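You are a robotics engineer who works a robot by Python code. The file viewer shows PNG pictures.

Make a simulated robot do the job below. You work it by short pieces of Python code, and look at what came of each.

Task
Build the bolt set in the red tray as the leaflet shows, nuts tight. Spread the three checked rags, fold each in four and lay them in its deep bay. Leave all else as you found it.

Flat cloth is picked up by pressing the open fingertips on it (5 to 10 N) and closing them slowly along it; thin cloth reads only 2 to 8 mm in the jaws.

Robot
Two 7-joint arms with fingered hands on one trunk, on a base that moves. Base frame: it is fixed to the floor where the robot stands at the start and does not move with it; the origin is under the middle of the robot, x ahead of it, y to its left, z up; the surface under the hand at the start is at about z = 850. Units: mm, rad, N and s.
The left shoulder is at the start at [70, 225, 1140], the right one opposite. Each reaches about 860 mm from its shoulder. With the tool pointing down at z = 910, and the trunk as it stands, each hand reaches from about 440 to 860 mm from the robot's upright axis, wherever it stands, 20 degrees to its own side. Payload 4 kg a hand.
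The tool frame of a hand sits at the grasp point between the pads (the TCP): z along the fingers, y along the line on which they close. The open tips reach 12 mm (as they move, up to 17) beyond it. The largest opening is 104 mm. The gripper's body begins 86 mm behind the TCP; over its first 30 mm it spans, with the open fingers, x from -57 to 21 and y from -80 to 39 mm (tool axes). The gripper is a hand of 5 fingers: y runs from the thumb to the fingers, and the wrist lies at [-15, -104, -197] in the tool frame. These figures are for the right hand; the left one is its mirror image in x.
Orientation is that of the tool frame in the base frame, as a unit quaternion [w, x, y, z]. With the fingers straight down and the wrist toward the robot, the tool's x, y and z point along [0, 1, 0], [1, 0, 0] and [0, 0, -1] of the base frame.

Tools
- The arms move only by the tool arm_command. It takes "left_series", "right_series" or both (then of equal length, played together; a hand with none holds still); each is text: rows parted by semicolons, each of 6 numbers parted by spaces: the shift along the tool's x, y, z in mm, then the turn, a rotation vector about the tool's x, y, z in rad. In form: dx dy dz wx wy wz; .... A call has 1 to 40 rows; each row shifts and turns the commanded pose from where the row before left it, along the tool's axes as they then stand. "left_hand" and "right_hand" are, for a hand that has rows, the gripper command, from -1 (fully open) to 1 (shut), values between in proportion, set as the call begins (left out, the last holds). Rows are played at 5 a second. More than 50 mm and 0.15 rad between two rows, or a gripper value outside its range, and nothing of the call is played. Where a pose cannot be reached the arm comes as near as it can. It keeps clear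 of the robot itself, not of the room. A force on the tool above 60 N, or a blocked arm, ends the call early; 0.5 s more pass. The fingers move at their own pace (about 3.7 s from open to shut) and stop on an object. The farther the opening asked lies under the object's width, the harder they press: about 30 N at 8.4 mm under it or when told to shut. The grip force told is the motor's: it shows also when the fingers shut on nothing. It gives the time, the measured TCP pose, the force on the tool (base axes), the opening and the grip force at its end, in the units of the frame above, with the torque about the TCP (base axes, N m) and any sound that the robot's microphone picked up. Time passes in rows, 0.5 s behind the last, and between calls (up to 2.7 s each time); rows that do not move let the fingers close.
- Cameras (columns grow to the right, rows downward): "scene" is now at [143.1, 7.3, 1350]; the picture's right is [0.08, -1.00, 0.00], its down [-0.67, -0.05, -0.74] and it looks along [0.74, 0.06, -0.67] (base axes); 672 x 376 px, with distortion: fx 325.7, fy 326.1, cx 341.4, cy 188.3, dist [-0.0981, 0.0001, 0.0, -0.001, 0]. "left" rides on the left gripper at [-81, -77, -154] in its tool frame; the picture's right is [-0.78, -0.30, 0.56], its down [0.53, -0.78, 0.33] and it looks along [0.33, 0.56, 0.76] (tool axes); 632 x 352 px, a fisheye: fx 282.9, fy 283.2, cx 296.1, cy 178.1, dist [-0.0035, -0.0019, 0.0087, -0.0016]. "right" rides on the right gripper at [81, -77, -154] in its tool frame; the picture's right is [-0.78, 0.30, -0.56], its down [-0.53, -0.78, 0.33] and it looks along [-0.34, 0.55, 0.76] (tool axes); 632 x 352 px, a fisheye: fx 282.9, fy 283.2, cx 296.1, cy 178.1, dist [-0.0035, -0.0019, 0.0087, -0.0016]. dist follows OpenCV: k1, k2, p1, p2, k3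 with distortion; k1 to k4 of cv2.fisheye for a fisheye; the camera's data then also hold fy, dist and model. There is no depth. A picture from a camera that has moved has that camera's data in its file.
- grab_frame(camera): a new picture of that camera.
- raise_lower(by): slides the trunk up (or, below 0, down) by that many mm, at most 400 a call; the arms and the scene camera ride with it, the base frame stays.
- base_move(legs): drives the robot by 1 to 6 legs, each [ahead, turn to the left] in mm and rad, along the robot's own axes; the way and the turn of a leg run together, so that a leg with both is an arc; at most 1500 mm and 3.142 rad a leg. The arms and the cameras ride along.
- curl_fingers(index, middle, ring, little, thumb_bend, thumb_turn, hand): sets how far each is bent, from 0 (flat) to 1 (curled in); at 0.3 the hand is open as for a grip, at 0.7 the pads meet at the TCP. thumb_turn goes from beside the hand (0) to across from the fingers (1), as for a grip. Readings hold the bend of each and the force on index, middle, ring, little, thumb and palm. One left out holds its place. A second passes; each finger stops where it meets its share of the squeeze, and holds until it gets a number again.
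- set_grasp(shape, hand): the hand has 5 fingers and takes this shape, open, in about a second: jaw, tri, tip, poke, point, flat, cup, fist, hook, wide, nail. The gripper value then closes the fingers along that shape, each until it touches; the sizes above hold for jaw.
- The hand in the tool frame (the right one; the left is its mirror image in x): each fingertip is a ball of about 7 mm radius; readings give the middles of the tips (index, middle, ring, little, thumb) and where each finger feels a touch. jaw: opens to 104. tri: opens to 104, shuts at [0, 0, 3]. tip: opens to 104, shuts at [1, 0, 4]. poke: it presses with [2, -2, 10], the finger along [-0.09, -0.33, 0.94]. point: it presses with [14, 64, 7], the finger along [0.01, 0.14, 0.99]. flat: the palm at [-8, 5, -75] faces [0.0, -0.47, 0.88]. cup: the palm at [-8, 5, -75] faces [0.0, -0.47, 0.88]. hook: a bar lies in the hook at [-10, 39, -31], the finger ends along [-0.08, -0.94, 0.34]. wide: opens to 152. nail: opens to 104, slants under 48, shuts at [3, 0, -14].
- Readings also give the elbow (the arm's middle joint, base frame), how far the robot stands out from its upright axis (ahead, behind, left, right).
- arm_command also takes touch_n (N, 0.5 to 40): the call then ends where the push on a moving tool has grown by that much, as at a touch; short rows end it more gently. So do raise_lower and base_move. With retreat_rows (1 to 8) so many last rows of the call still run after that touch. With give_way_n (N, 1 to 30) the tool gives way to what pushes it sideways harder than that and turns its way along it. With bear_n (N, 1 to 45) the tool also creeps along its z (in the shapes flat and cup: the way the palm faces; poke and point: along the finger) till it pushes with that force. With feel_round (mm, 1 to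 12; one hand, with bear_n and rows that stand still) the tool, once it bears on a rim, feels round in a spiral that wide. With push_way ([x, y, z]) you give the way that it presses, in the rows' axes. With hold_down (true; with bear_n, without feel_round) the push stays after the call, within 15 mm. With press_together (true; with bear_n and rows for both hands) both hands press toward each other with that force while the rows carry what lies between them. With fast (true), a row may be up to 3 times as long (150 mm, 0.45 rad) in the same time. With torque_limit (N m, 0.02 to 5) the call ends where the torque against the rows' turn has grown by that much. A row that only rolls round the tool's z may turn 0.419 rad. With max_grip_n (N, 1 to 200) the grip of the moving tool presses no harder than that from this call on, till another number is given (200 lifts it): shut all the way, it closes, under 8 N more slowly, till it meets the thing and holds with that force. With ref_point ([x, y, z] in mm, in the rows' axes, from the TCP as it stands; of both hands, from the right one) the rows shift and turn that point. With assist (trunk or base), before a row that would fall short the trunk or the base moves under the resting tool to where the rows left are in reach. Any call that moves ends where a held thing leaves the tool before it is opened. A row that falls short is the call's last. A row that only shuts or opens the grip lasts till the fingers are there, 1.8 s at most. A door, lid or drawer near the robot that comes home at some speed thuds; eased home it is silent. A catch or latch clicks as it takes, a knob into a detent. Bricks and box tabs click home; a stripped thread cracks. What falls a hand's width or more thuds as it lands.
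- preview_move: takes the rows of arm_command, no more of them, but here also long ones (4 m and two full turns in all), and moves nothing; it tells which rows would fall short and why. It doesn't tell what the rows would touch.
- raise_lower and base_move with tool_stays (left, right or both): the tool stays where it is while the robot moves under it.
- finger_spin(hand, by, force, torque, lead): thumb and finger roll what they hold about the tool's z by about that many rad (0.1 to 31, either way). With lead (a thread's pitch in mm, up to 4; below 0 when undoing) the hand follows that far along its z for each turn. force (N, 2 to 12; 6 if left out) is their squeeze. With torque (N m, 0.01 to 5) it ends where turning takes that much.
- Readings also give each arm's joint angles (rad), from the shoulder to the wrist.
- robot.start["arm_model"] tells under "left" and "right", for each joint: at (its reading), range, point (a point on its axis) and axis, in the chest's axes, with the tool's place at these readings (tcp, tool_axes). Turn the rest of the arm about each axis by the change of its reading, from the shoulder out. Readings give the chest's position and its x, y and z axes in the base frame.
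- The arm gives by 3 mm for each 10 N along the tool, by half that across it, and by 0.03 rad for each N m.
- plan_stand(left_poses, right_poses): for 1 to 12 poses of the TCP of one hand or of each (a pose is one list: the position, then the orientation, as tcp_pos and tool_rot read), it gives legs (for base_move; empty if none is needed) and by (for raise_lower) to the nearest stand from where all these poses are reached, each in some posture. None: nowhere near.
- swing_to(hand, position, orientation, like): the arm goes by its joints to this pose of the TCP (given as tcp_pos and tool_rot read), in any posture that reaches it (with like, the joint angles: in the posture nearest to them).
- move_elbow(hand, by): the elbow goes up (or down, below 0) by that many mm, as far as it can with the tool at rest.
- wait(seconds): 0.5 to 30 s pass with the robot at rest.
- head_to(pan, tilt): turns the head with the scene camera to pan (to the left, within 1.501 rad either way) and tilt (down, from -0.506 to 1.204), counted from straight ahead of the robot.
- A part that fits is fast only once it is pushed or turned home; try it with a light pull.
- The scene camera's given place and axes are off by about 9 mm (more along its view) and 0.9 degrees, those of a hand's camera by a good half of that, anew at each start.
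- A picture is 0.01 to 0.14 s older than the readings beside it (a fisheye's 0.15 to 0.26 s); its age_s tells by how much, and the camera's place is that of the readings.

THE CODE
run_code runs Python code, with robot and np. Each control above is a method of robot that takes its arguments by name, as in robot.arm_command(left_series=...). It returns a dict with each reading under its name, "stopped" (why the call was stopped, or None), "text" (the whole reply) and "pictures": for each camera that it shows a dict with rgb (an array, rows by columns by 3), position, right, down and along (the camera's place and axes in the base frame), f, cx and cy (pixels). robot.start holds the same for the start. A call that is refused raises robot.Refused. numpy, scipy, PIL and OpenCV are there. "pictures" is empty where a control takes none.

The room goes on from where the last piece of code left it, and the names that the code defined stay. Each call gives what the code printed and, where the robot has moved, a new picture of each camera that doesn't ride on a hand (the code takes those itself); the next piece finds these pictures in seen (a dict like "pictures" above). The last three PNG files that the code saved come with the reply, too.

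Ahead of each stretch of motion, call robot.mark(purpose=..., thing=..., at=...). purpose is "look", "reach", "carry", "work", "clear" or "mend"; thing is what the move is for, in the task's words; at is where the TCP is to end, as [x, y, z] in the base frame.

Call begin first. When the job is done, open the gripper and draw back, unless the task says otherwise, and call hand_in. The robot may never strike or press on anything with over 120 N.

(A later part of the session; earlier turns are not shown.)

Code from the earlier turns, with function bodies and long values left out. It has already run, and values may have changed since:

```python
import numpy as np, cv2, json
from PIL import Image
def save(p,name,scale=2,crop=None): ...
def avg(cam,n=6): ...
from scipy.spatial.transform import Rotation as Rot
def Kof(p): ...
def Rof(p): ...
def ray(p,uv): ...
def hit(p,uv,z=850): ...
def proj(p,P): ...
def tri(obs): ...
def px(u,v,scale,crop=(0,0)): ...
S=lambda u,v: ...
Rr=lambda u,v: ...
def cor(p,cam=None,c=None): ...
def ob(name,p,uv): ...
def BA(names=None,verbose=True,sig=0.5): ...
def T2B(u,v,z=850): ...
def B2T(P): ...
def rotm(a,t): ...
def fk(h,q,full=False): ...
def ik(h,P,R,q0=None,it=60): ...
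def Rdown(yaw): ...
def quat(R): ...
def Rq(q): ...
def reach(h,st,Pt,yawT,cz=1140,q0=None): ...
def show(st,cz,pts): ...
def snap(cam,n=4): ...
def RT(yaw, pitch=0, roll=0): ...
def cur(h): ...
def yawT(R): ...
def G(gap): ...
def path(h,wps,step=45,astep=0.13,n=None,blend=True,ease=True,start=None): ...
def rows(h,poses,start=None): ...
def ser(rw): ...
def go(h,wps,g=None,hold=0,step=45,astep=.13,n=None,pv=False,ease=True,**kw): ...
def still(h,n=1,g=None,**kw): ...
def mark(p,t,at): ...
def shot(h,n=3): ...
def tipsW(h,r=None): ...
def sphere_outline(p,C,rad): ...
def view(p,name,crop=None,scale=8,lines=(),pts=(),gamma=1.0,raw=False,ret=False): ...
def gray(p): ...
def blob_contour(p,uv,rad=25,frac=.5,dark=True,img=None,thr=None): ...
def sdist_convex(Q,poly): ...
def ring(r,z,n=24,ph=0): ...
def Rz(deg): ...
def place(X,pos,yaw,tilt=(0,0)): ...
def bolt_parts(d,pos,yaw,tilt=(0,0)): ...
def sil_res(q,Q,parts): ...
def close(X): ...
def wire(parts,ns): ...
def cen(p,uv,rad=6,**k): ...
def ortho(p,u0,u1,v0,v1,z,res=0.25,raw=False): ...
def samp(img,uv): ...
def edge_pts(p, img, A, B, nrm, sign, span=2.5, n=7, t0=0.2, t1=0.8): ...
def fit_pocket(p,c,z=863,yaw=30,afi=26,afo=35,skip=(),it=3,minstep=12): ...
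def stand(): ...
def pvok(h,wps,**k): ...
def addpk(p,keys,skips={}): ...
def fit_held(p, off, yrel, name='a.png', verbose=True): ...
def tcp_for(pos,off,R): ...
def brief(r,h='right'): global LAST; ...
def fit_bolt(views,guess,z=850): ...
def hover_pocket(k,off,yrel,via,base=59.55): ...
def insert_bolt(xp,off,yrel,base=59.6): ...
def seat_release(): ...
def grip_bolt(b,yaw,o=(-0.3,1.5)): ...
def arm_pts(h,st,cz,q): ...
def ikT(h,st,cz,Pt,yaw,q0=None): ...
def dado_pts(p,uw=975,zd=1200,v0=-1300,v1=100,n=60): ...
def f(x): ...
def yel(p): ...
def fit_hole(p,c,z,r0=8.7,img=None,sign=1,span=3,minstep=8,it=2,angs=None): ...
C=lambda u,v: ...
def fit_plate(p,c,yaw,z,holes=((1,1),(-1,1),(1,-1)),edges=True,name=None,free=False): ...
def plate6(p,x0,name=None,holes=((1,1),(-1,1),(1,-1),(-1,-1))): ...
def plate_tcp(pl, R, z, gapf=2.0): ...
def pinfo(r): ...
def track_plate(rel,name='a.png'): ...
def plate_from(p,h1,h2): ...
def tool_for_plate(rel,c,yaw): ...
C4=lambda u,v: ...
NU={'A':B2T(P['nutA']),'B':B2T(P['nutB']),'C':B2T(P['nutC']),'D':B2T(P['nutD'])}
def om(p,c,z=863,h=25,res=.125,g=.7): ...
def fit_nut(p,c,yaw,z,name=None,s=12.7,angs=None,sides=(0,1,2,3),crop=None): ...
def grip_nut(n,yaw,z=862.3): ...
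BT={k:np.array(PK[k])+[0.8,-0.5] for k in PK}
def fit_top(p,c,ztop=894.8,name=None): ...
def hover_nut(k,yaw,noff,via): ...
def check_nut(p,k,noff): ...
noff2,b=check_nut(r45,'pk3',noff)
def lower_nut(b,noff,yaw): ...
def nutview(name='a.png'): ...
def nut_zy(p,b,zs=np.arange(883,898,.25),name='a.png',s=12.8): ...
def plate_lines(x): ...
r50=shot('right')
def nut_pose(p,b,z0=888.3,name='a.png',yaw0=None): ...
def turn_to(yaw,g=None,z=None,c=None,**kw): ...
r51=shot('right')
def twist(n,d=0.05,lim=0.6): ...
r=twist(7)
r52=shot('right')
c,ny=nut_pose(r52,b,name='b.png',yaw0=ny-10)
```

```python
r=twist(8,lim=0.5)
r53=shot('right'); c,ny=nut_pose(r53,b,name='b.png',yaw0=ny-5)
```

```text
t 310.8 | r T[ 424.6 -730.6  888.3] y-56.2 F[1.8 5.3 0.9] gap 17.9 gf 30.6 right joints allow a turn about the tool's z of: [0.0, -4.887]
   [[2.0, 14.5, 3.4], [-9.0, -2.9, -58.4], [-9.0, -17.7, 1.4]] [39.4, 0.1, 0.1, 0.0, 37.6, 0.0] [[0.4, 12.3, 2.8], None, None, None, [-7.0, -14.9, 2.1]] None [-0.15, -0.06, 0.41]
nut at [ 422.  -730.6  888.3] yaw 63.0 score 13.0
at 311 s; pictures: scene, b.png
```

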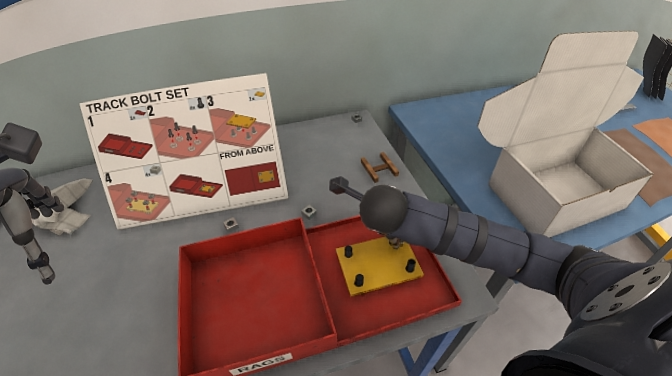

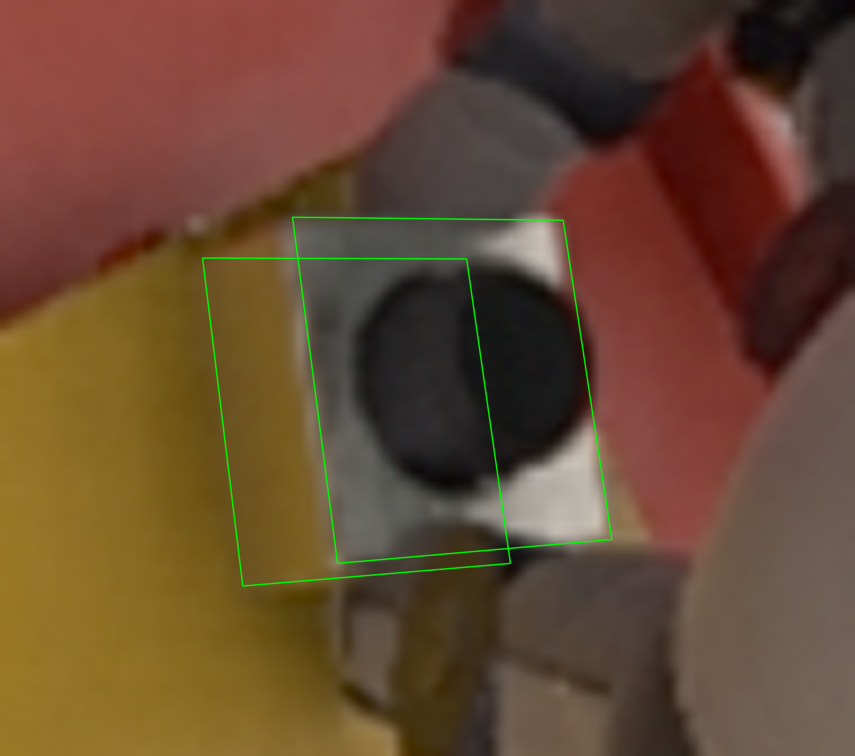

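```python
r=still('right',2,g=G(44))
r=turn_to(55,c=c,z=889,hold=1,astep=.14); tq0=r['right_torque']; print(tq0)
r=still('right',3,g=1,max_grip_n=30); pinfo(r)
r=twist(6,d=.1,lim=0.7)
r54=shot('right'); c,ny=nut_pose(r54,b,name='b.png',yaw0=ny-5)
```

```text
t 313.3 | r T[ 424.9 -730.4  888.1] y-55.4 F[0.  2.3 0.7] gap 45.2 gf 0.0 right joints allow a turn about the tool's z of: [0.0, -4.887]
t 316.9 | r T[ 420.3 -731.   890.5] y52.9 F[-0.7  2.2  0.7] gap 45.2 gf 0.0 right joints allow a turn about the tool's z of: [2.793, -2.967]
[-0.37, -0.3, -0.29]
t 319.2 | r T[ 420.1 -731.2  890. ] y53.0 F[-0.1  1.3  1.1] gap 21.1 gf 30.2 right joints allow a turn about the tool's z of: [2.793, -2.967]
   [[1.5, 18.5, 3.7], [-9.5, -2.8, -55.8], [-2.0, -16.0, 2.2]] [28.1, 0.0, 0.0, 0.0, 28.1, 0.1] [[-0.3, 15.1, 3.3], None, None, None, [-0.4, -11.0, 1.4]] [-0.39, 1.97, 0.84] [-0.26, -0.03, -0.05]
t 322.0 | r T[ 418.8 -727.   889.6] y21.0 F[-0.1  3.2  1.3] gap 19.7 gf 30.1 right joints allow a turn about the tool's z of: [1.396, -0.349] stopped in row 6 (right hand): the torque grew by the amount asked; the commanded pose is now the measured one
   [[4.3, 17.2, 2.1], [-8.6, -1.6, -58.1], [-11.9, -16.0, 0.9]] [38.9, 0.1, 0.0, 0.0, 36.6, 0.0] [[2.3, 14.3, 3.7], None, None, None, [-7.7, -12.5, 0.9]] None [-0.11, -0.05, 0.59]
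nut at [ 422.25 -730.05  888.3 ] yaw 63.5 score 11.6
at 322 s; pictures: scene, b.png
```

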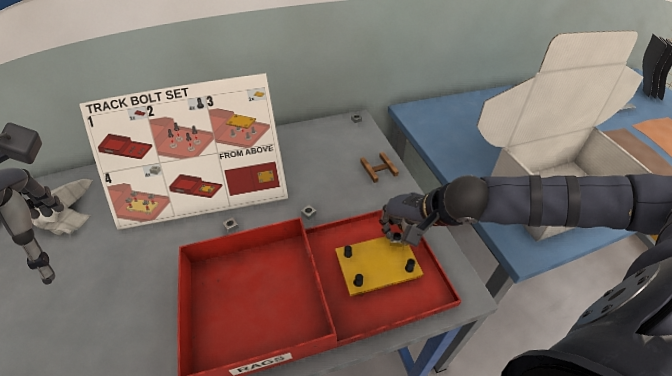

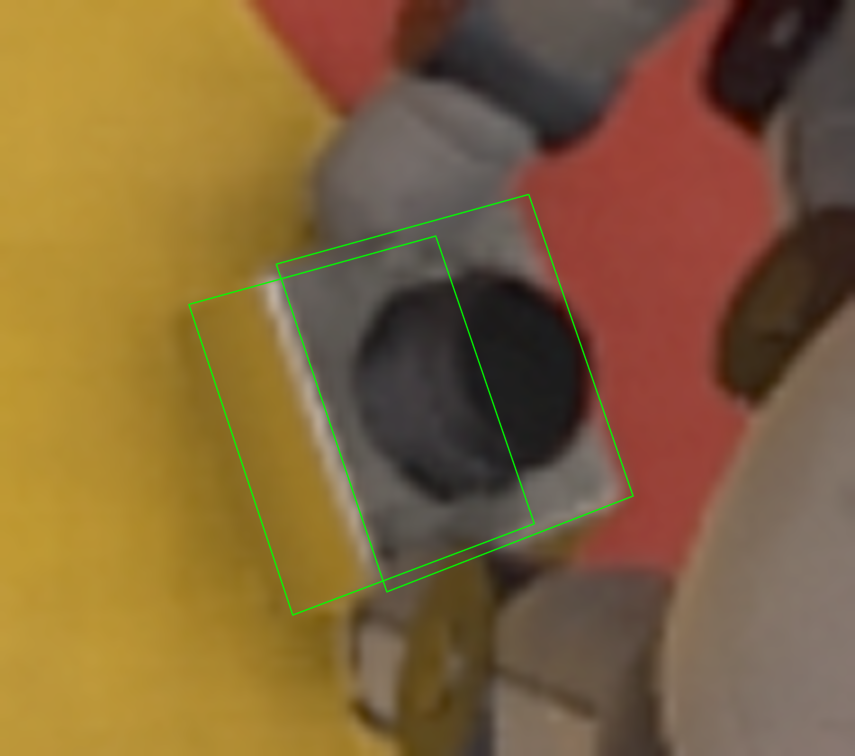

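```python
def leave_nut(z=925):
    t=B2T(cur('right')[0]); mark('clear','nut',[t[0],t[1],z]); still('right',2,g=G(44)); return [((t[0],t[1],z),None)]
via=leave_nut()
mark('reach','nut',(574.5,-574.5,862))
w=via+[((520,-630,940),RT(27)),((572,-575.5,900),RT(30))]; assert pvok('right',w)
r=go('right',w,g=G(42),hold=2,step=35,max_grip_n=12)
p=shot('right'); nB=fit_nut(p,NU['B'],30,863,'a.png')
```

```text
t 323.7 | r T[ 418.6 -728.3  889.7] y20.0 F[-0.7  1.4  0.1] gap 45.2 gf 0.0 right joints allow a turn about the tool's z of: [1.396, -0.349]
t 326.0 | r T[ 572.3 -575.1  900.1] y30.0 F[-0.8  0.8  0.9] gap 43.2 gf 0.1 right joints allow a turn about the tool's z of: [2.793, -1.745]
nut [ 574.56 -575.22    8.54] 0.13 30 yaw 29.7 [13.07 13.12 13.09 12.79] 36
at 326 s; pictures: scene, a.png
```

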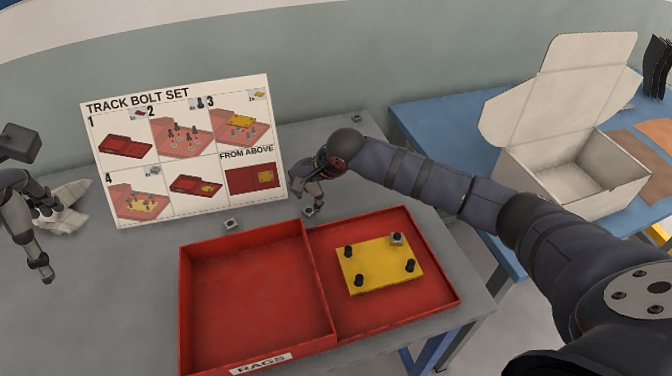

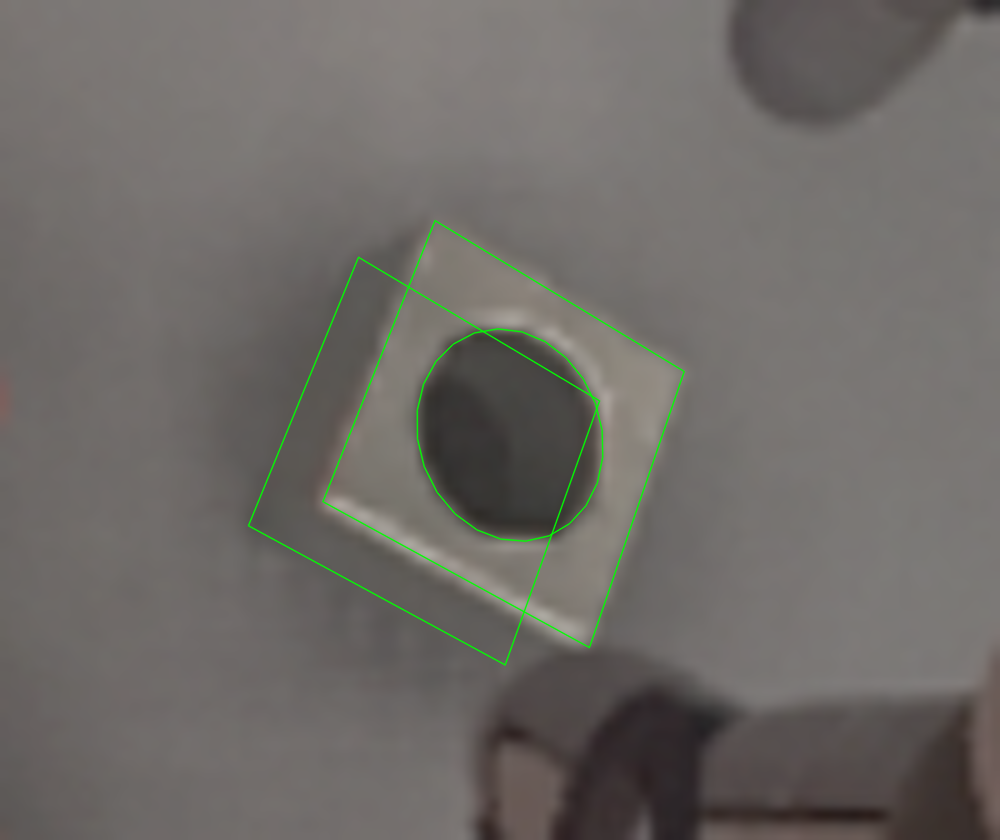

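```python
p=grip_nut(nB,nB[2]); n=fit_nut(p,nB,nB[2],863,None,sides=(1,3))
tp,tR=p['tcp']; noff=tR.T@(T2B(n[0],n[1],863)-tp); print(noff)
t=B2T(cur('right')[0])
BT['pk2']=np.array([354.5,-620.5])
p=hover_nut('pk2',50,noff,[(t+[0,0,30],None),((545,-592,945),RT(33))])
noff2,b=check_nut(p,'pk2',noff)
```

```text
t 327.1 | r T[ 574.8 -574.3  862.8] y29.7 F[-0.5  1.7  2.4] gap 33.7 gf 0.1 right joints allow a turn about the tool's z of: [2.443, -1.571]
t 328.8 | r T[ 575.  -574.6  862.5] y29.7 F[-0.5  1.5  2.2] gap 22.4 gf 12.6 right joints allow a turn about the tool's z of: [2.443, -1.571]
   [[1.0, 17.4, 4.0], [-8.0, -3.5, -54.8], [0.8, -17.4, 2.5]] [12.2, 0.1, 0.1, 0.1, 11.4, 0.0] [[1.0, 12.9, 4.3], None, None, None, [0.3, -13.0, 3.2]] [-0.52, 1.78, 2.51] [-0.23, -0.25, -0.18]
nut [ 574.34 -575.74    8.47] 0.11 30 yaw 31.5 [12.7  13.22 12.7  12.67] 17
[-0.64 -1.1  -0.5 ]
t 331.5 | r T[ 354.9 -619.4  937.5] y50.1 F[ 0.5  1.8 -0.2] gap 22.3 gf 11.7 right joints allow a turn about the tool's z of: [1.222, -3.84]
   [[1.0, 17.4, 4.0], [-7.5, -3.1, -59.0], [0.8, -17.4, 2.5]] [10.8, 0.0, 0.0, 0.0, 10.8, 0.0] [[0.6, 13.3, 3.9], None, None, None, [-0.3, -12.7, 3.0]] [0.16, 2.0, -0.08] [-0.11, 0.14, -0.03]
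nut [ 354.47 -620.1     8.58] 0.18 27 yaw 52.2 [12.7  12.83 12.7  13.4 ] 16
noff [-0.09 -0.84 -0.5 ]
top [ 355.25 -621.29] med 0.11 14
at 332 s; pictures: scene, a.png
```

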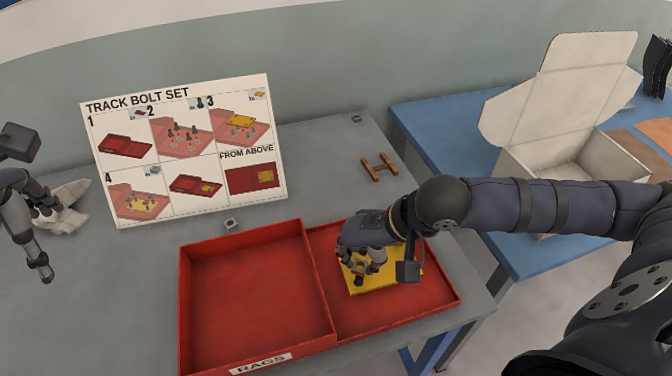

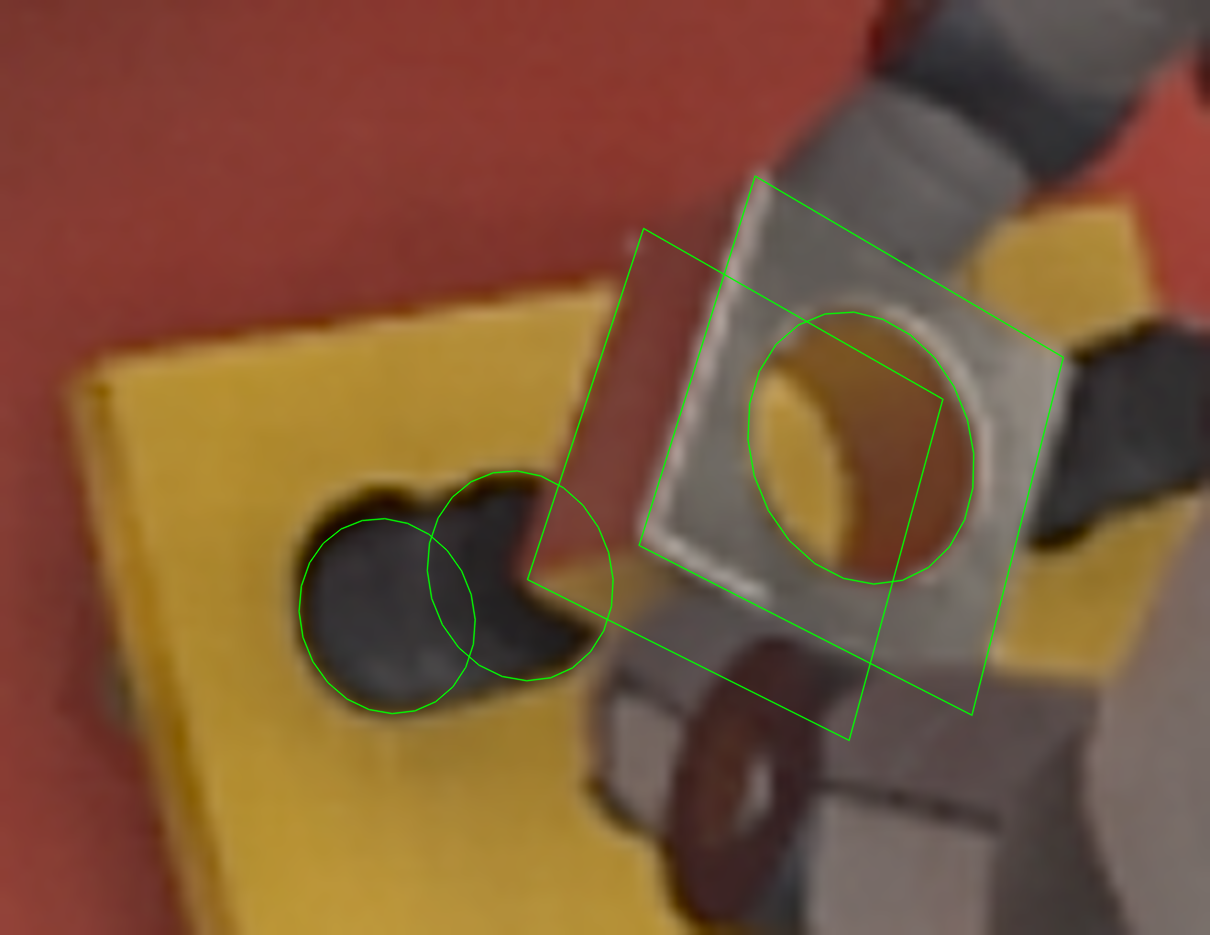

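```python
def lower_nut(b,noff,yaw):
    R=RT(yaw); t=tcp_for([b[0],b[1],912],noff,R)
    go('right',[(t+[0,0,8],R),(t,R)],step=15,hold=1)
    r=go('right',[(t-[0,0,2],R),(t-[0,0,20],R)],step=2.5,ease=False,touch_n=5); pinfo(r)
    tp,tR=cur('right'); c=B2T(tp+tR@noff); print(' nut top',c)
    nutview(); return c
b=np.array([354.8,-621.2]); noff=noff2
c=lower_nut(b,noff,50)
```

```text
t 332.5 | r T[ 355.5 -619.7  911.1] y50.1 F[ 0.1  0.8 -0.5] gap 22.3 gf 12.0 right joints allow a turn about the tool's z of: [1.396, -3.84]
t 334.7 | r T[ 354.9 -620.9  895.1] y49.6 F[-0.9  1.3  2.2] gap 22.1 gf 11.8 right joints allow a turn about the tool's z of: [1.396, -3.665] stopped in row 8 (right hand): the force on the tool changed by as much as was asked; the commanded pose now lies on the row's line, as far along as the tool got
   [[1.0, 17.4, 4.0], [-7.5, -3.1, -59.0], [1.2, -18.1, 3.2]] [11.1, 0.0, 0.1, 0.0, 10.7, 0.1] [[1.6, 13.1, 4.6], None, None, None, [1.6, -12.4, 3.7]] None [-0.16, -0.28, -0.02]
 nut top [ 354.41 -621.61  895.6 ]
at 335 s; pictures: scene, a.png
```

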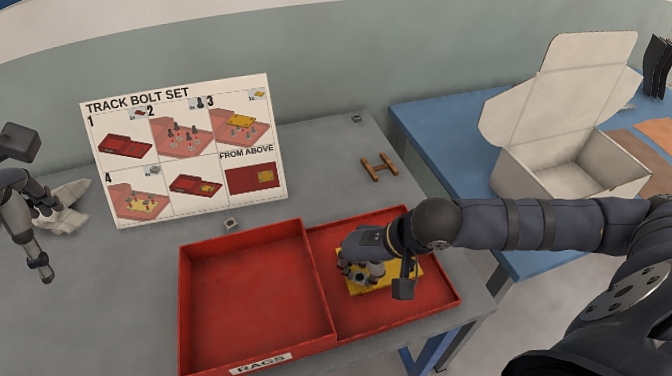

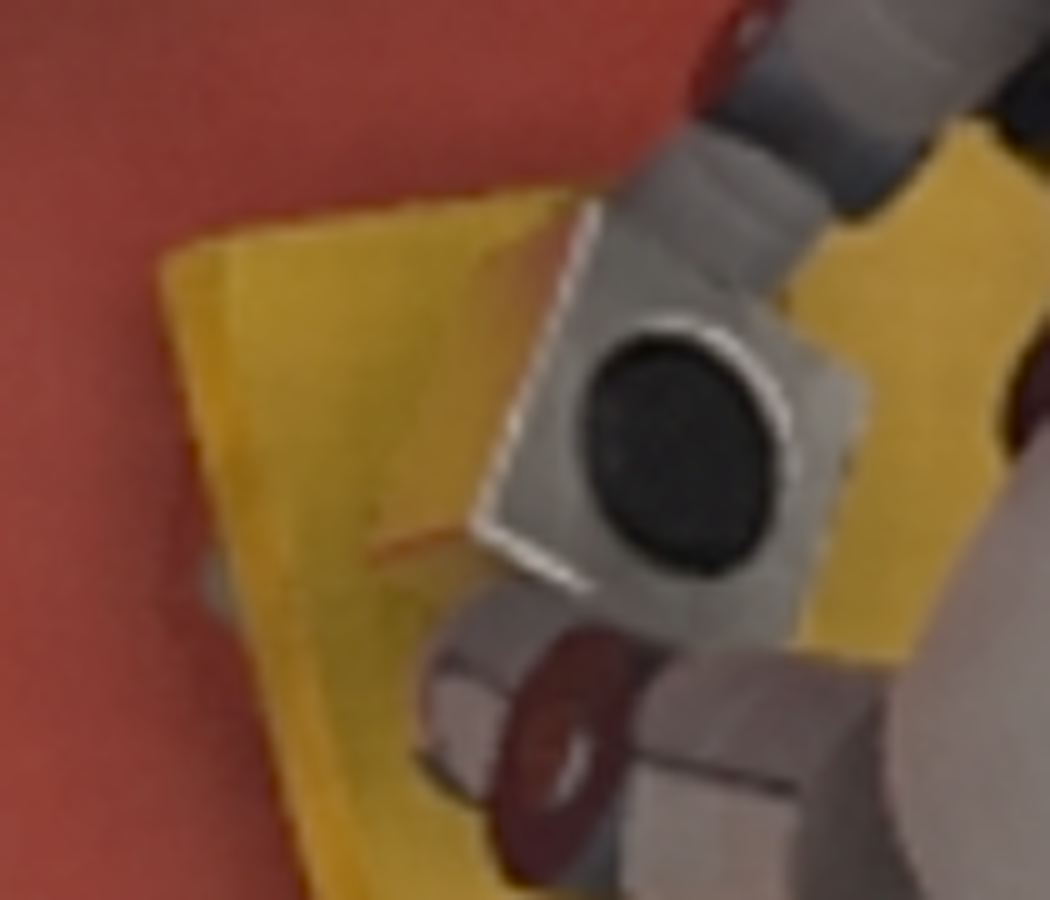

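```python
import inspect
mark('work','nut',(354.9,-620.9,888.5))
r=brief(robot.finger_spin(hand='right',by=30,lead=1.35,torque=0.3)); pinfo(r)
nutview()
```

```text
t 396.4 | r T[ 355.5 -621.   890.3] y-10.1 F[0.3 1.1 0.7] gap 35.0 gf 0.1 fingers rolled: 18.099 strokes: 15
   [[0.8, 23.5, 4.9], [-8.9, -3.3, -50.7], [0.2, -23.8, 1.9]] [0.0, 0.0, 0.0, 0.0, 0.0, 0.0] None [0.29, 1.13, 1.19] [-0.2, -0.06, -0.11]
at 396 s; pictures: scene, a.png
```

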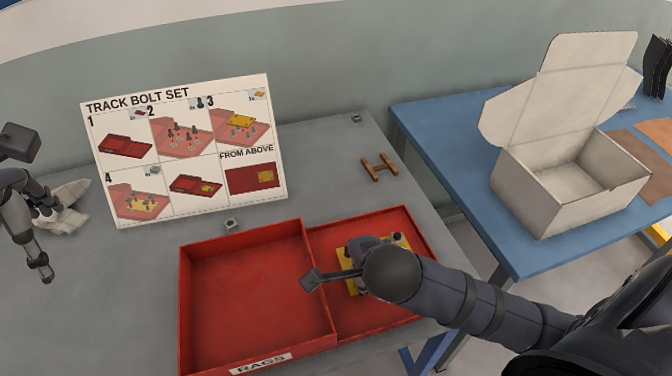

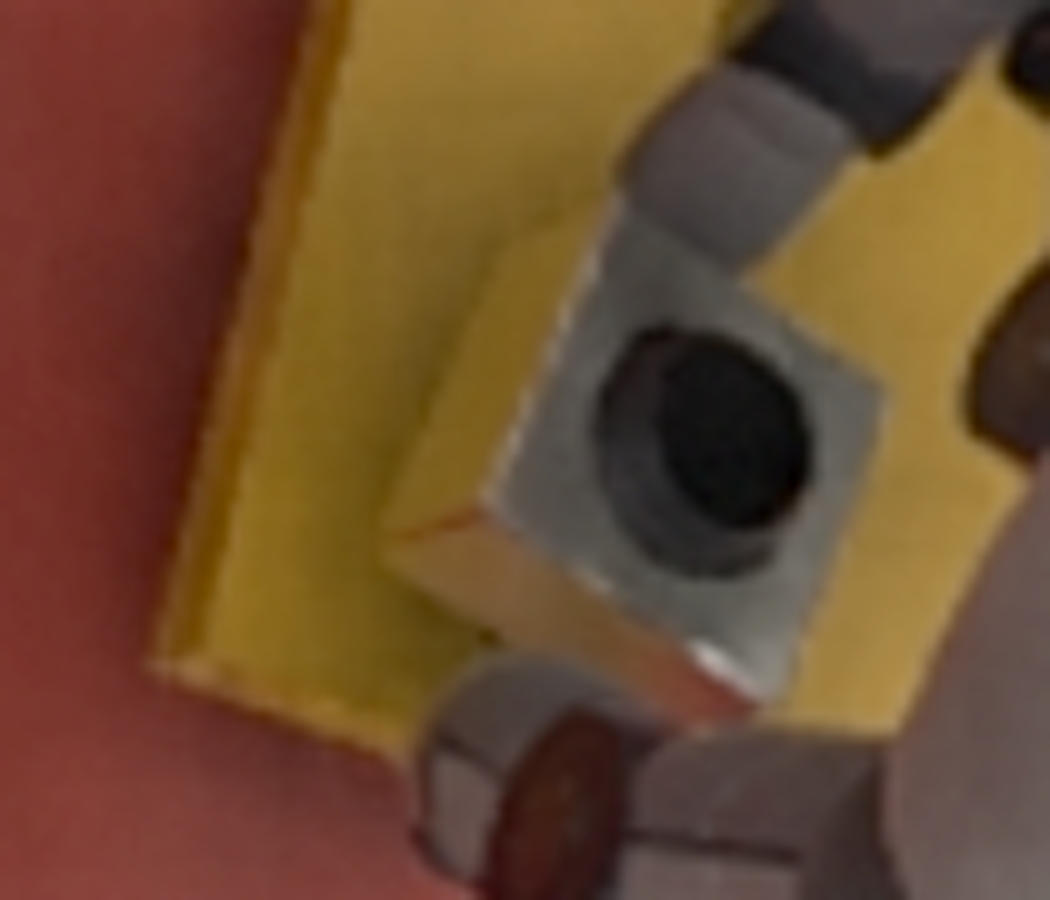

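```python
print(r['text'], r['stopped'])
p=shot('right')
for z in (888.3,890,892,894,896):
    c,ny=nut_pose(p,b,z0=z,name=None)
save(p,'a.png',2)
```

```text
time: 396.4
left_tcp_pos: [442.1, -28.4, 1146.4]
left_tool_rot: [0.0, 0.449, 0.893, -0.001]
left_force: [-0.7, -1.4, -0.2]
left_mean force: [-0.61, -1.24, 0.1]
left_torque: [0.35, -0.07, 0.21]
left_finger_gap: 103.7
left_grasp_force: 0.1
left_shape: jaw
left_bend: [0.3, 0.3, 0.3, 0.3, 0.3, 0.97]
left_finger forces: [0.0, 0.1, 0.0, 0.1, 0.0, 0.0]
left_fingertips: [[-6.2, 57.4, 2.9], [11.5, 58.8, 4.3], [27.2, 59.7, 0.2], [42.6, 57.0, -19.2], [0.5, -58.4, 1.6]]
left_joint angles: [1.375, 0.859, -1.058, 2.157, 1.049, -1.703, 1.124]
left_elbow: [107.0, 79.0, 1229.0]
right_tcp_pos: [586.8, -409.5, 890.3]
right_tool_rot: [-0.004, 0.607, 0.794, 0.003]
right_force: [0.3, 1.1, 0.7]
right_mean force: [0.29, 1.13, 1.19]
right_torque: [-0.2, -0.06, -0.11]
right_finger_gap: 35.0
right_grasp_force: 0.1
right_shape: tip
right_bend: [0.57, 0.95, 0.97, 0.98, 0.56, 1.0]
right_finger forces: [0.0, 0.0, 0.0, 0.0, 0.0, 0.0]
right_fingertips: [[0.8, 23.5, 4.9], [-8.9, -3.3, -50.7], [-25.0, -7.5, -58.3], [-36.1, -7.9, -64.7], [0.2, -23.8, 1.9]]
right_joint angles: [-0.019, 0.595, -0.511, 2.361, -0.052, -1.672, 1.059]
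right_elbow: [451.0, -744.0, 985.0]
trunk travel left (down, up): [-759.0, 181.0]
robot x, y, heading: [143.7, -467.1, 0.636]
stands out: [580.0, 270.0, 540.0, 480.0]
chest position: [145.8, -470.0, 1263.6]
chest axes: [[0.8027, 0.5964, -0.0002], [-0.5964, 0.8027, 0.0001], [0.0002, 0.0, 1.0]]
head pan, tilt: [-0.499, 0.799]
fingers rolled: 18.099
strokes: 15 None
nut at [ 356.4 -624.1  888.3] yaw 73.0 score 9.9
nut at [ 355.6  -623.85  890.  ] yaw 75.5 score 10.6
nut at [ 354.55 -622.55  892.  ] yaw 75.5 score 10.7
nut at [ 353.75 -621.45  894.  ] yaw 76.0 score 10.6
nut at [ 353.2  -619.35  896.  ] yaw 75.5 score 10.6
at 396 s; pictures: a.png
```

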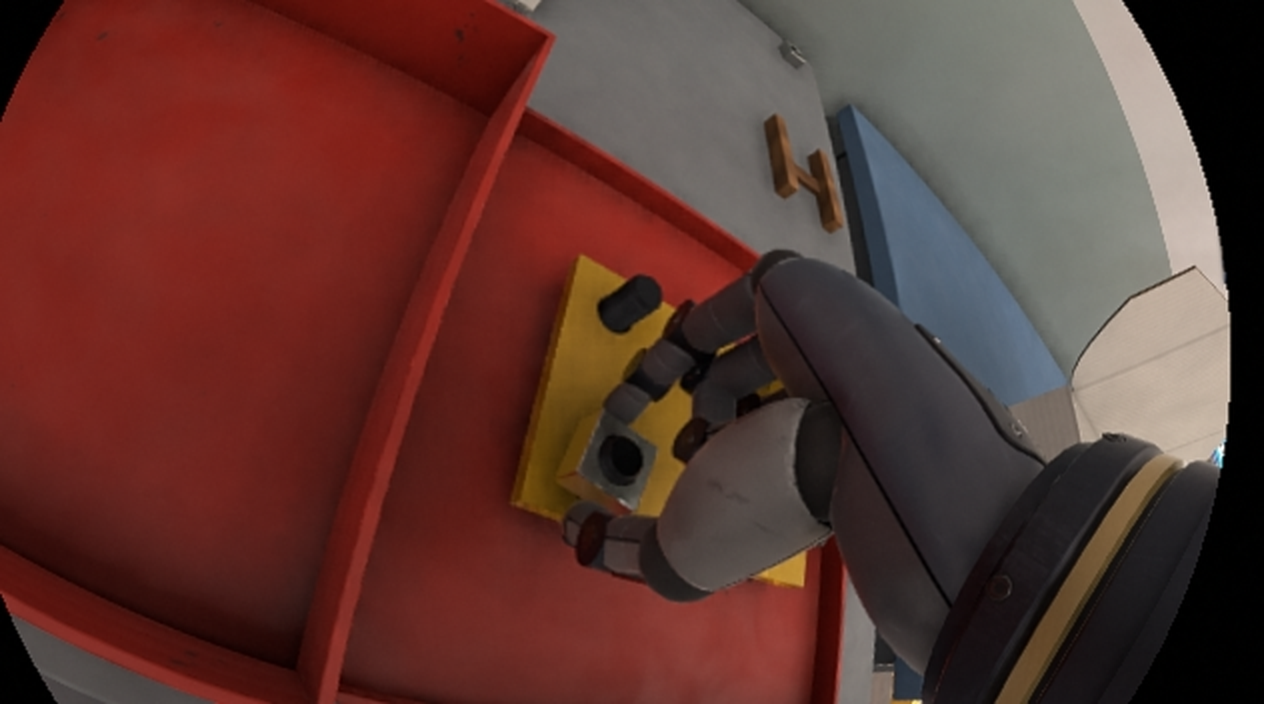

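```python
r=brief(robot.finger_spin(hand='right',by=16,lead=0.8,torque=0.65)); pinfo(r)
p=nutview()
c,ny=nut_pose(p,b,name='b.png')
```

```text
t 446.2 | r T[ 355.7 -621.4  888.7] y-10.1 F[-1.1  1.2  1.9] gap 30.9 gf 0.1 fingers rolled: 16.005 strokes: 24
   [[5.9, 22.2, 3.9], [-8.2, -2.6, -49.8], [-6.3, -22.6, 3.1]] [0.0, 0.0, 0.0, 0.0, 0.0, 0.0] None [0.22, 1.11, 0.89] [-0.27, -0.11, -0.07]
nut at [ 357.2 -624.1  888.3] yaw 15.0 score 10.7
at 446 s; pictures: scene, a.png, b.png
```

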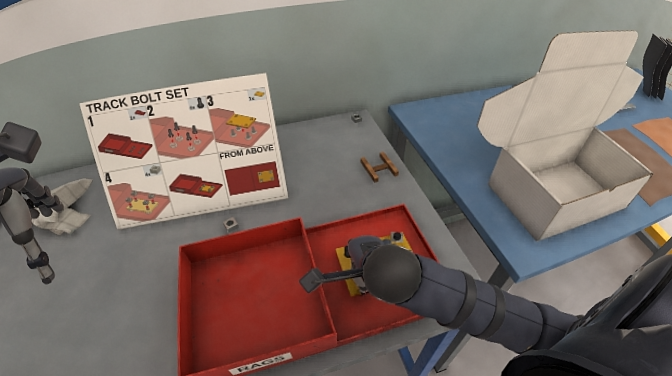

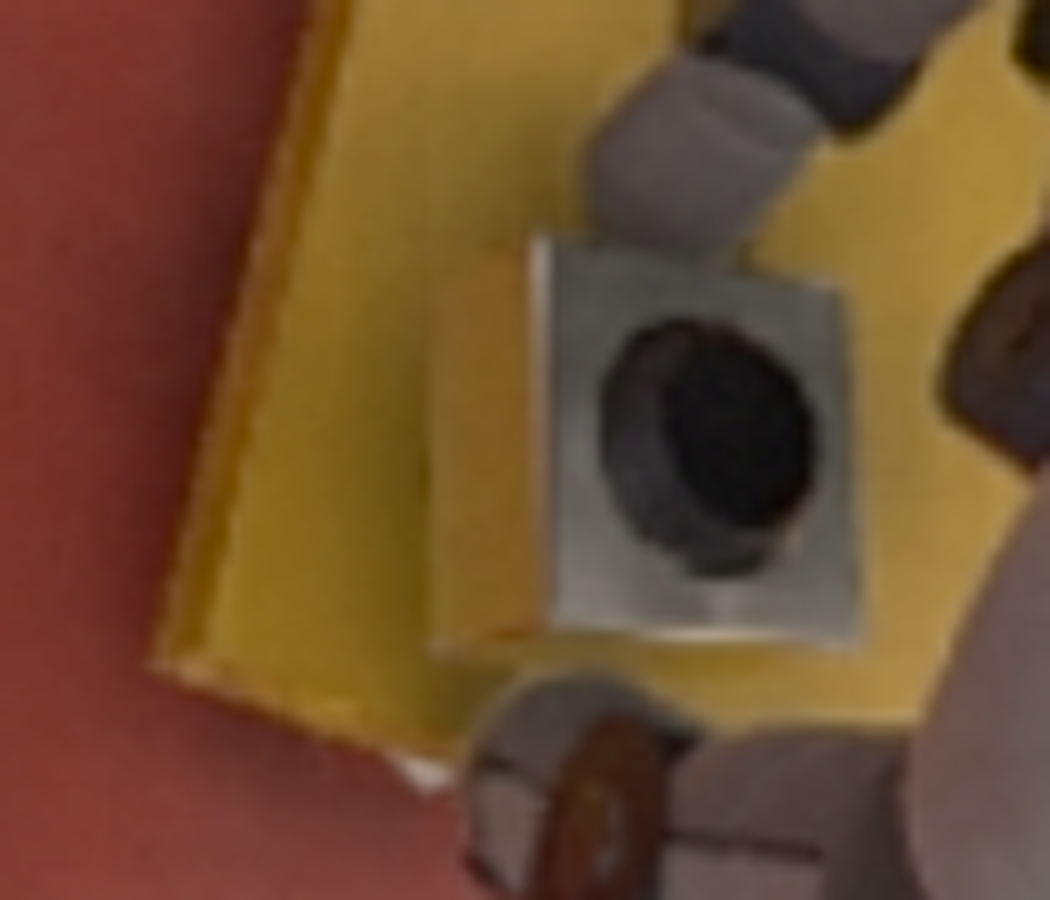

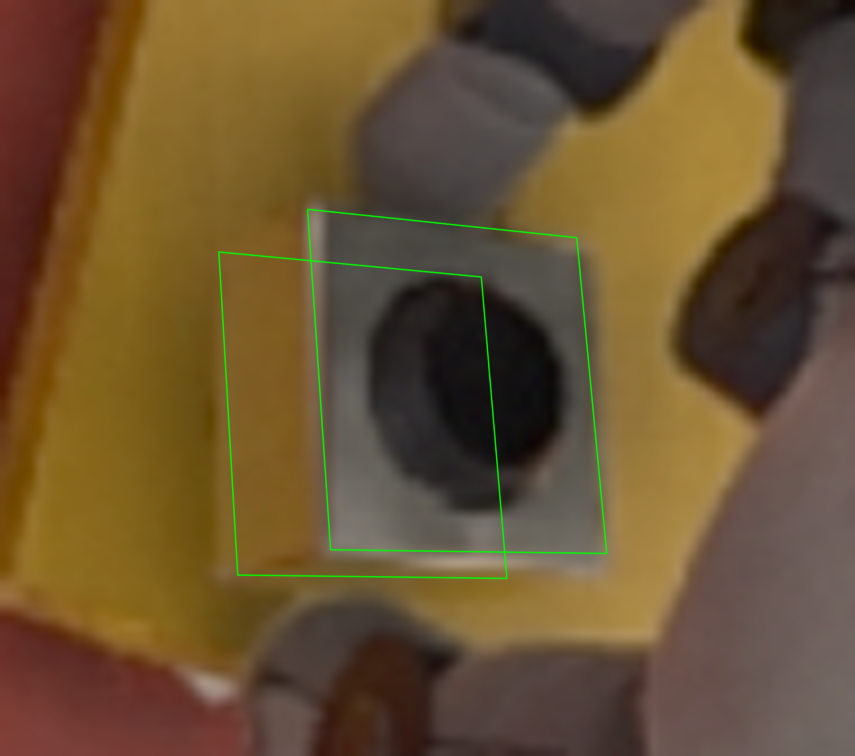

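```python
print(r['text'][-300:])
p=shot('right',6); q=cor(p)
for z in (890,891,892,893):
    c,ny=nut_pose(p,b,z0=z,name=None,yaw0=15)
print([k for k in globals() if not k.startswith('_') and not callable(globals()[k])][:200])
L=[close(place(ring(12.7*2**.5,0,4,np.pi/4),[b[0],b[1],z],15)) for z in (892,879)]+[close(place(ring(6.8,0),[b[0],b[1],894.8],0))]+[close(place(ring(6.8,0),[*BT['pk1'],894.8],0)),close(place(ring(7.8,0),[*BT['pk1'],875],0))]
view(p,'a.png',(245,115,365,275),7,L,gamma=.7)
view(p,'b.png',(245,115,365,275),7,gamma=.6)
```

```text
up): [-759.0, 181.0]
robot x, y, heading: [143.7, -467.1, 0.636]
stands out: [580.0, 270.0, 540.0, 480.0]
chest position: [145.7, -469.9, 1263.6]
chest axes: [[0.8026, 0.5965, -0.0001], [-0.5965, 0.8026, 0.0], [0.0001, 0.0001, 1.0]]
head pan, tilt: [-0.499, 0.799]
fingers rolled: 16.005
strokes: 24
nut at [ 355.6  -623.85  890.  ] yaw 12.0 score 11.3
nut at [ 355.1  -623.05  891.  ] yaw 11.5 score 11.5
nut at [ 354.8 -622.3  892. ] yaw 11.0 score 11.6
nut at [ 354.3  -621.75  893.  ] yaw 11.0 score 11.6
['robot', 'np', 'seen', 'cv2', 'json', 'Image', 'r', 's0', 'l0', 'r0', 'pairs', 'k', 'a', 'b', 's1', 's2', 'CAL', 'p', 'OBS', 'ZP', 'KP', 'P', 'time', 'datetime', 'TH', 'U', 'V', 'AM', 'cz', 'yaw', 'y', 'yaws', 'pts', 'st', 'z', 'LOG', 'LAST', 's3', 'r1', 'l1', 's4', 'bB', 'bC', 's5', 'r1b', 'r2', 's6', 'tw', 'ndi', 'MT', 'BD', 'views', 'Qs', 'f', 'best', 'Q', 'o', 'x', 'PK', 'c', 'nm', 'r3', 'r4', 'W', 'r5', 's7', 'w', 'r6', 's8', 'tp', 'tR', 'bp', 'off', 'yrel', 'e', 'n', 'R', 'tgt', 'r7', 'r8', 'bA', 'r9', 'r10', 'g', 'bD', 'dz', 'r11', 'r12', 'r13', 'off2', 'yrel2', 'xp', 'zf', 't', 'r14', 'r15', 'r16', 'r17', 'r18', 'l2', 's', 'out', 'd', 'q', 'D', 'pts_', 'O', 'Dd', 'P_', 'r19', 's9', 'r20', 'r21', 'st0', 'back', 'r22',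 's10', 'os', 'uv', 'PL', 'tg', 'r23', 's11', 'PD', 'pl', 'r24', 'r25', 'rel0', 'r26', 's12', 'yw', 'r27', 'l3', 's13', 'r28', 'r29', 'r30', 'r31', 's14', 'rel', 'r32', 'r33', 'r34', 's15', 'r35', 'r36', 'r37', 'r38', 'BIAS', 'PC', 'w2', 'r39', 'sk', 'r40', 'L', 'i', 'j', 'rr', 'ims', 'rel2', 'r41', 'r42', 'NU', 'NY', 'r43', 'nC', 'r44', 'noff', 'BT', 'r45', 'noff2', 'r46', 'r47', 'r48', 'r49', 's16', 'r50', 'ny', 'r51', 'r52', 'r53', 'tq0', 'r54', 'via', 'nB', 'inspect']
at 446 s; pictures: a.png, b.png
```

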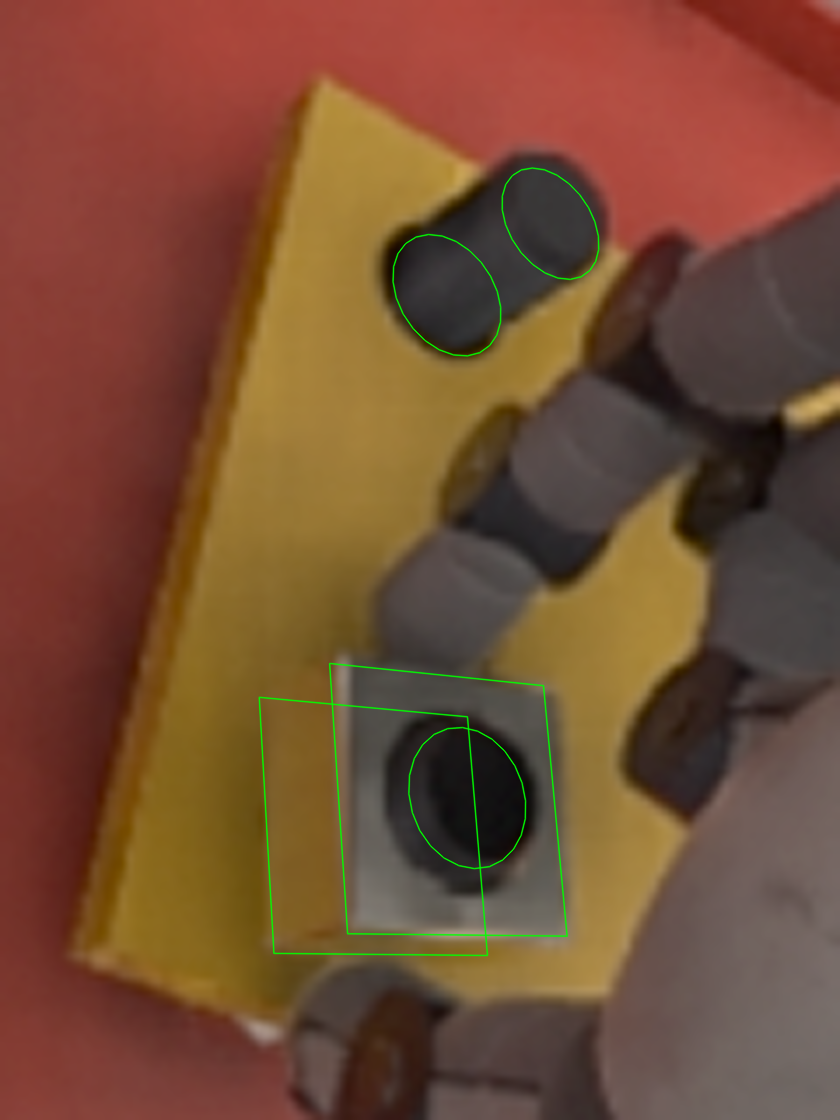

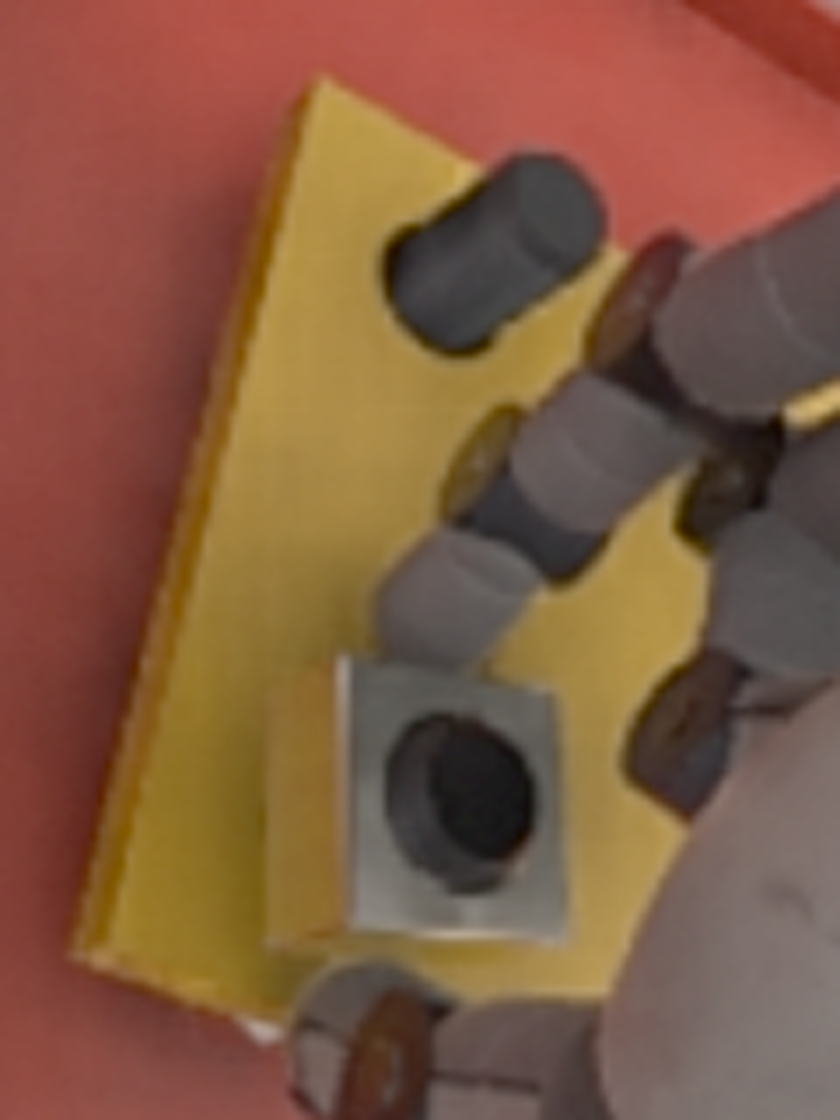

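```python
ims=[]
for nm in ['r45','r46','r47','r48','r49','r50','r51','r52','r53','r54']:
    pp=globals()[nm]
    if isinstance(pp,dict) and 'rgb' in pp:
        im=pp['rgb'][190:275,255:345]; im=(255*(np.clip(im,0,255)/255.)**.6).astype(np.uint8)
        im=cv2.resize(im,None,fx=4,fy=4,interpolation=cv2.INTER_CUBIC)
        tz=pp['tcp'][0][2] if pp.get('tcp') is not None else 0
        cv2.putText(im,nm+' %.1f'%tz,(5,20),0,.7,(255,255,255),2); ims.append(im)
im=p['rgb'][190:275,255:345]; im=(255*(np.clip(im,0,255)/255.)**.6).astype(np.uint8); ims.append(cv2.resize(im,None,fx=4,fy=4,interpolation=cv2.INTER_CUBIC))
while len(ims)%4: ims.append(np.zeros_like(ims[0]))
Image.fromarray(np.vstack([np.hstack(ims[i:i+4]) for i in range(0,len(ims),4)])).save('a.png')
```

```text
at 446 s; pictures: a.png
```

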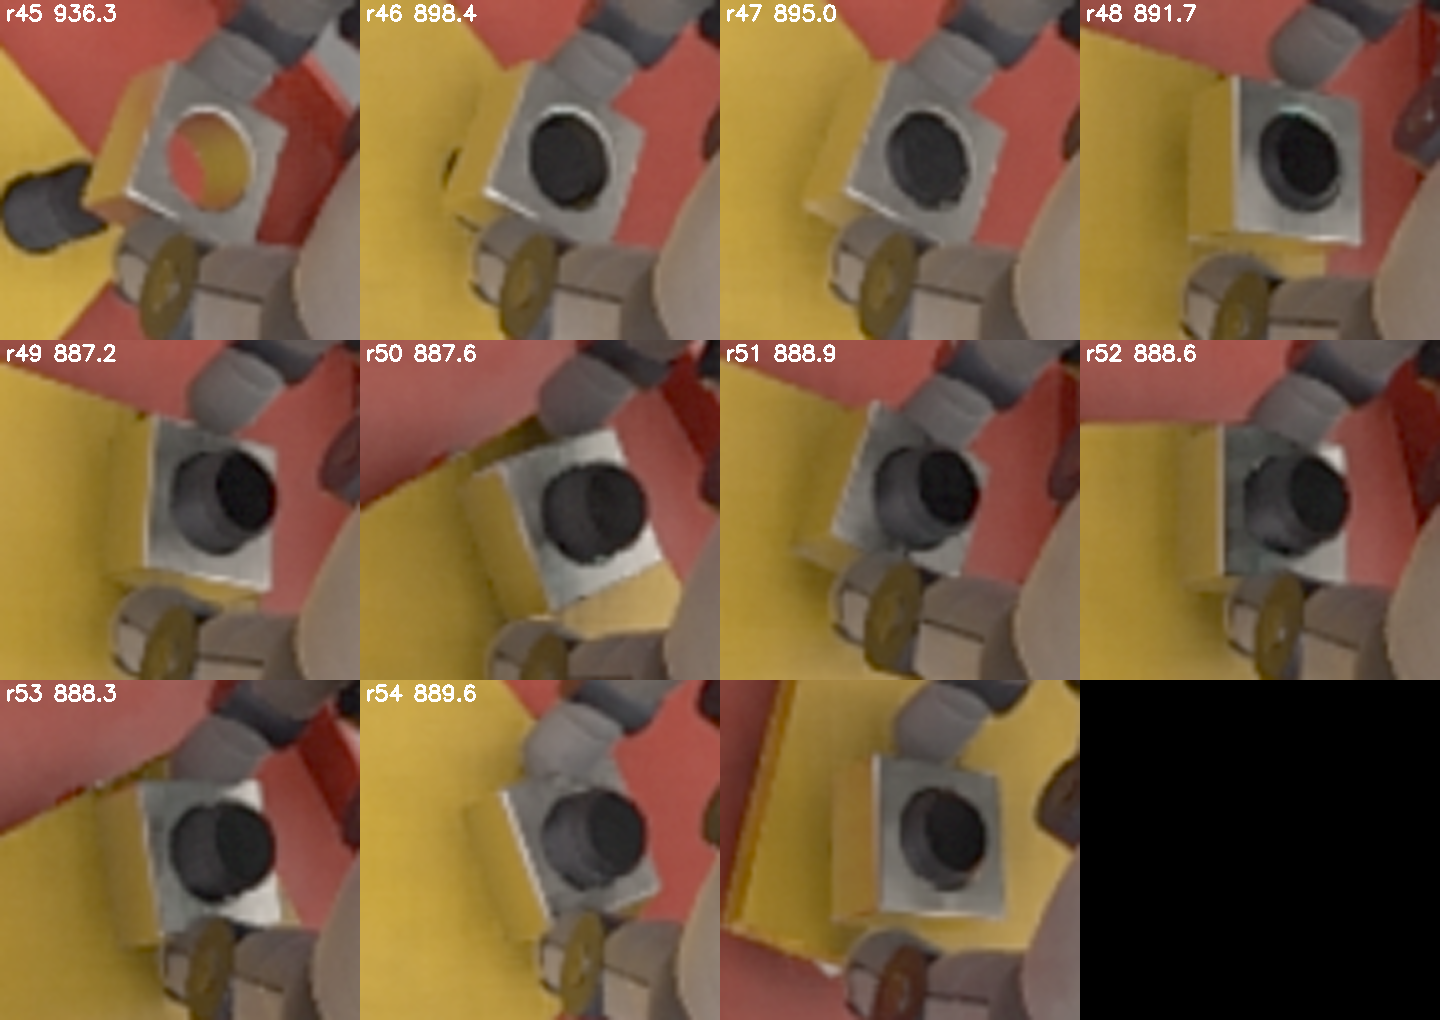

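```python
def wind(dy,grip=12,lim=0.45,d=.22):
    n=int(np.ceil(np.radians(dy)/d)); a=np.radians(dy)/n
    r=brief(robot.arm_command(right_series='; '.join(['0 0 0 0 0 0']+['0 0 0 0 0 %.4f'%a]*n),right_hand=1,max_grip_n=grip,torque_limit=lim)); pinfo(r); return r
def unwind(yaw,c,z,gap=42):
    t0,R0=cur('right'); y0=yawT(R0); R=RT(yaw); t=T2B(*tcp_for([c[0],c[1],z],[0,-.5,0],R))
    n=max(2,int(np.ceil(abs(np.radians(yaw-y0))/.33)))
    dl=R0.T@(t-t0); rv=Rot.from_matrix(R0.T@R).as_rotvec()
    # first row: shift + tilt correction while the fingers open; then pure rolls
    roll=-np.radians(yaw-y0); Rr_=Rot.from_rotvec([0,0,roll]).as_matrix()
    tilt=Rot.from_matrix(R0.T@R@Rr_.T).as_rotvec()
    rw=[np.zeros(6),np.r_[dl,tilt]]+[np.r_[0,0,0,0,0,roll/n]]*n
    return brief(robot.arm_command(right_series=ser(rw),right_hand=G(gap)))
mark('work','nut',(b[0],b[1],889.5))
unwind(11,b,889.8)
r=wind(56)
p=nutview()
for z in (891,892,893): nut_pose(p,b,z0=z,name=None)
```

```text
t 447.6 | r T[ 355.1 -621.9  889.4] y10.7 F[-0.1  1.2  0.5] gap 42.2 gf 0.1 right joints allow a turn about the tool's z of: [1.222, -4.363]
t 450.4 | r T[ 355.8 -621.1  889.1] y-45.3 F[-1.1  1.6  1.4] gap 22.4 gf 12.7 right joints allow a turn about the tool's z of: [0.349, -5.411]
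   [[0.3, 17.0, 3.6], [-7.7, -1.8, -59.2], [-0.8, -19.8, 1.4]] [10.4, 0.0, 0.0, 0.0, 10.9, 0.0] [[0.4, 13.1, 4.1], None, None, None, [-1.3, -12.4, 2.6]] None [-0.03, 0.06, -0.01]
nut at [ 354.55 -623.85  891.  ] yaw 49.5 score 11.6
nut at [ 354.55 -623.05  892.  ] yaw 49.0 score 11.4
nut at [ 355.05 -621.5   893.  ] yaw 49.0 score 11.4
at 450 s; pictures: scene, a.png
```

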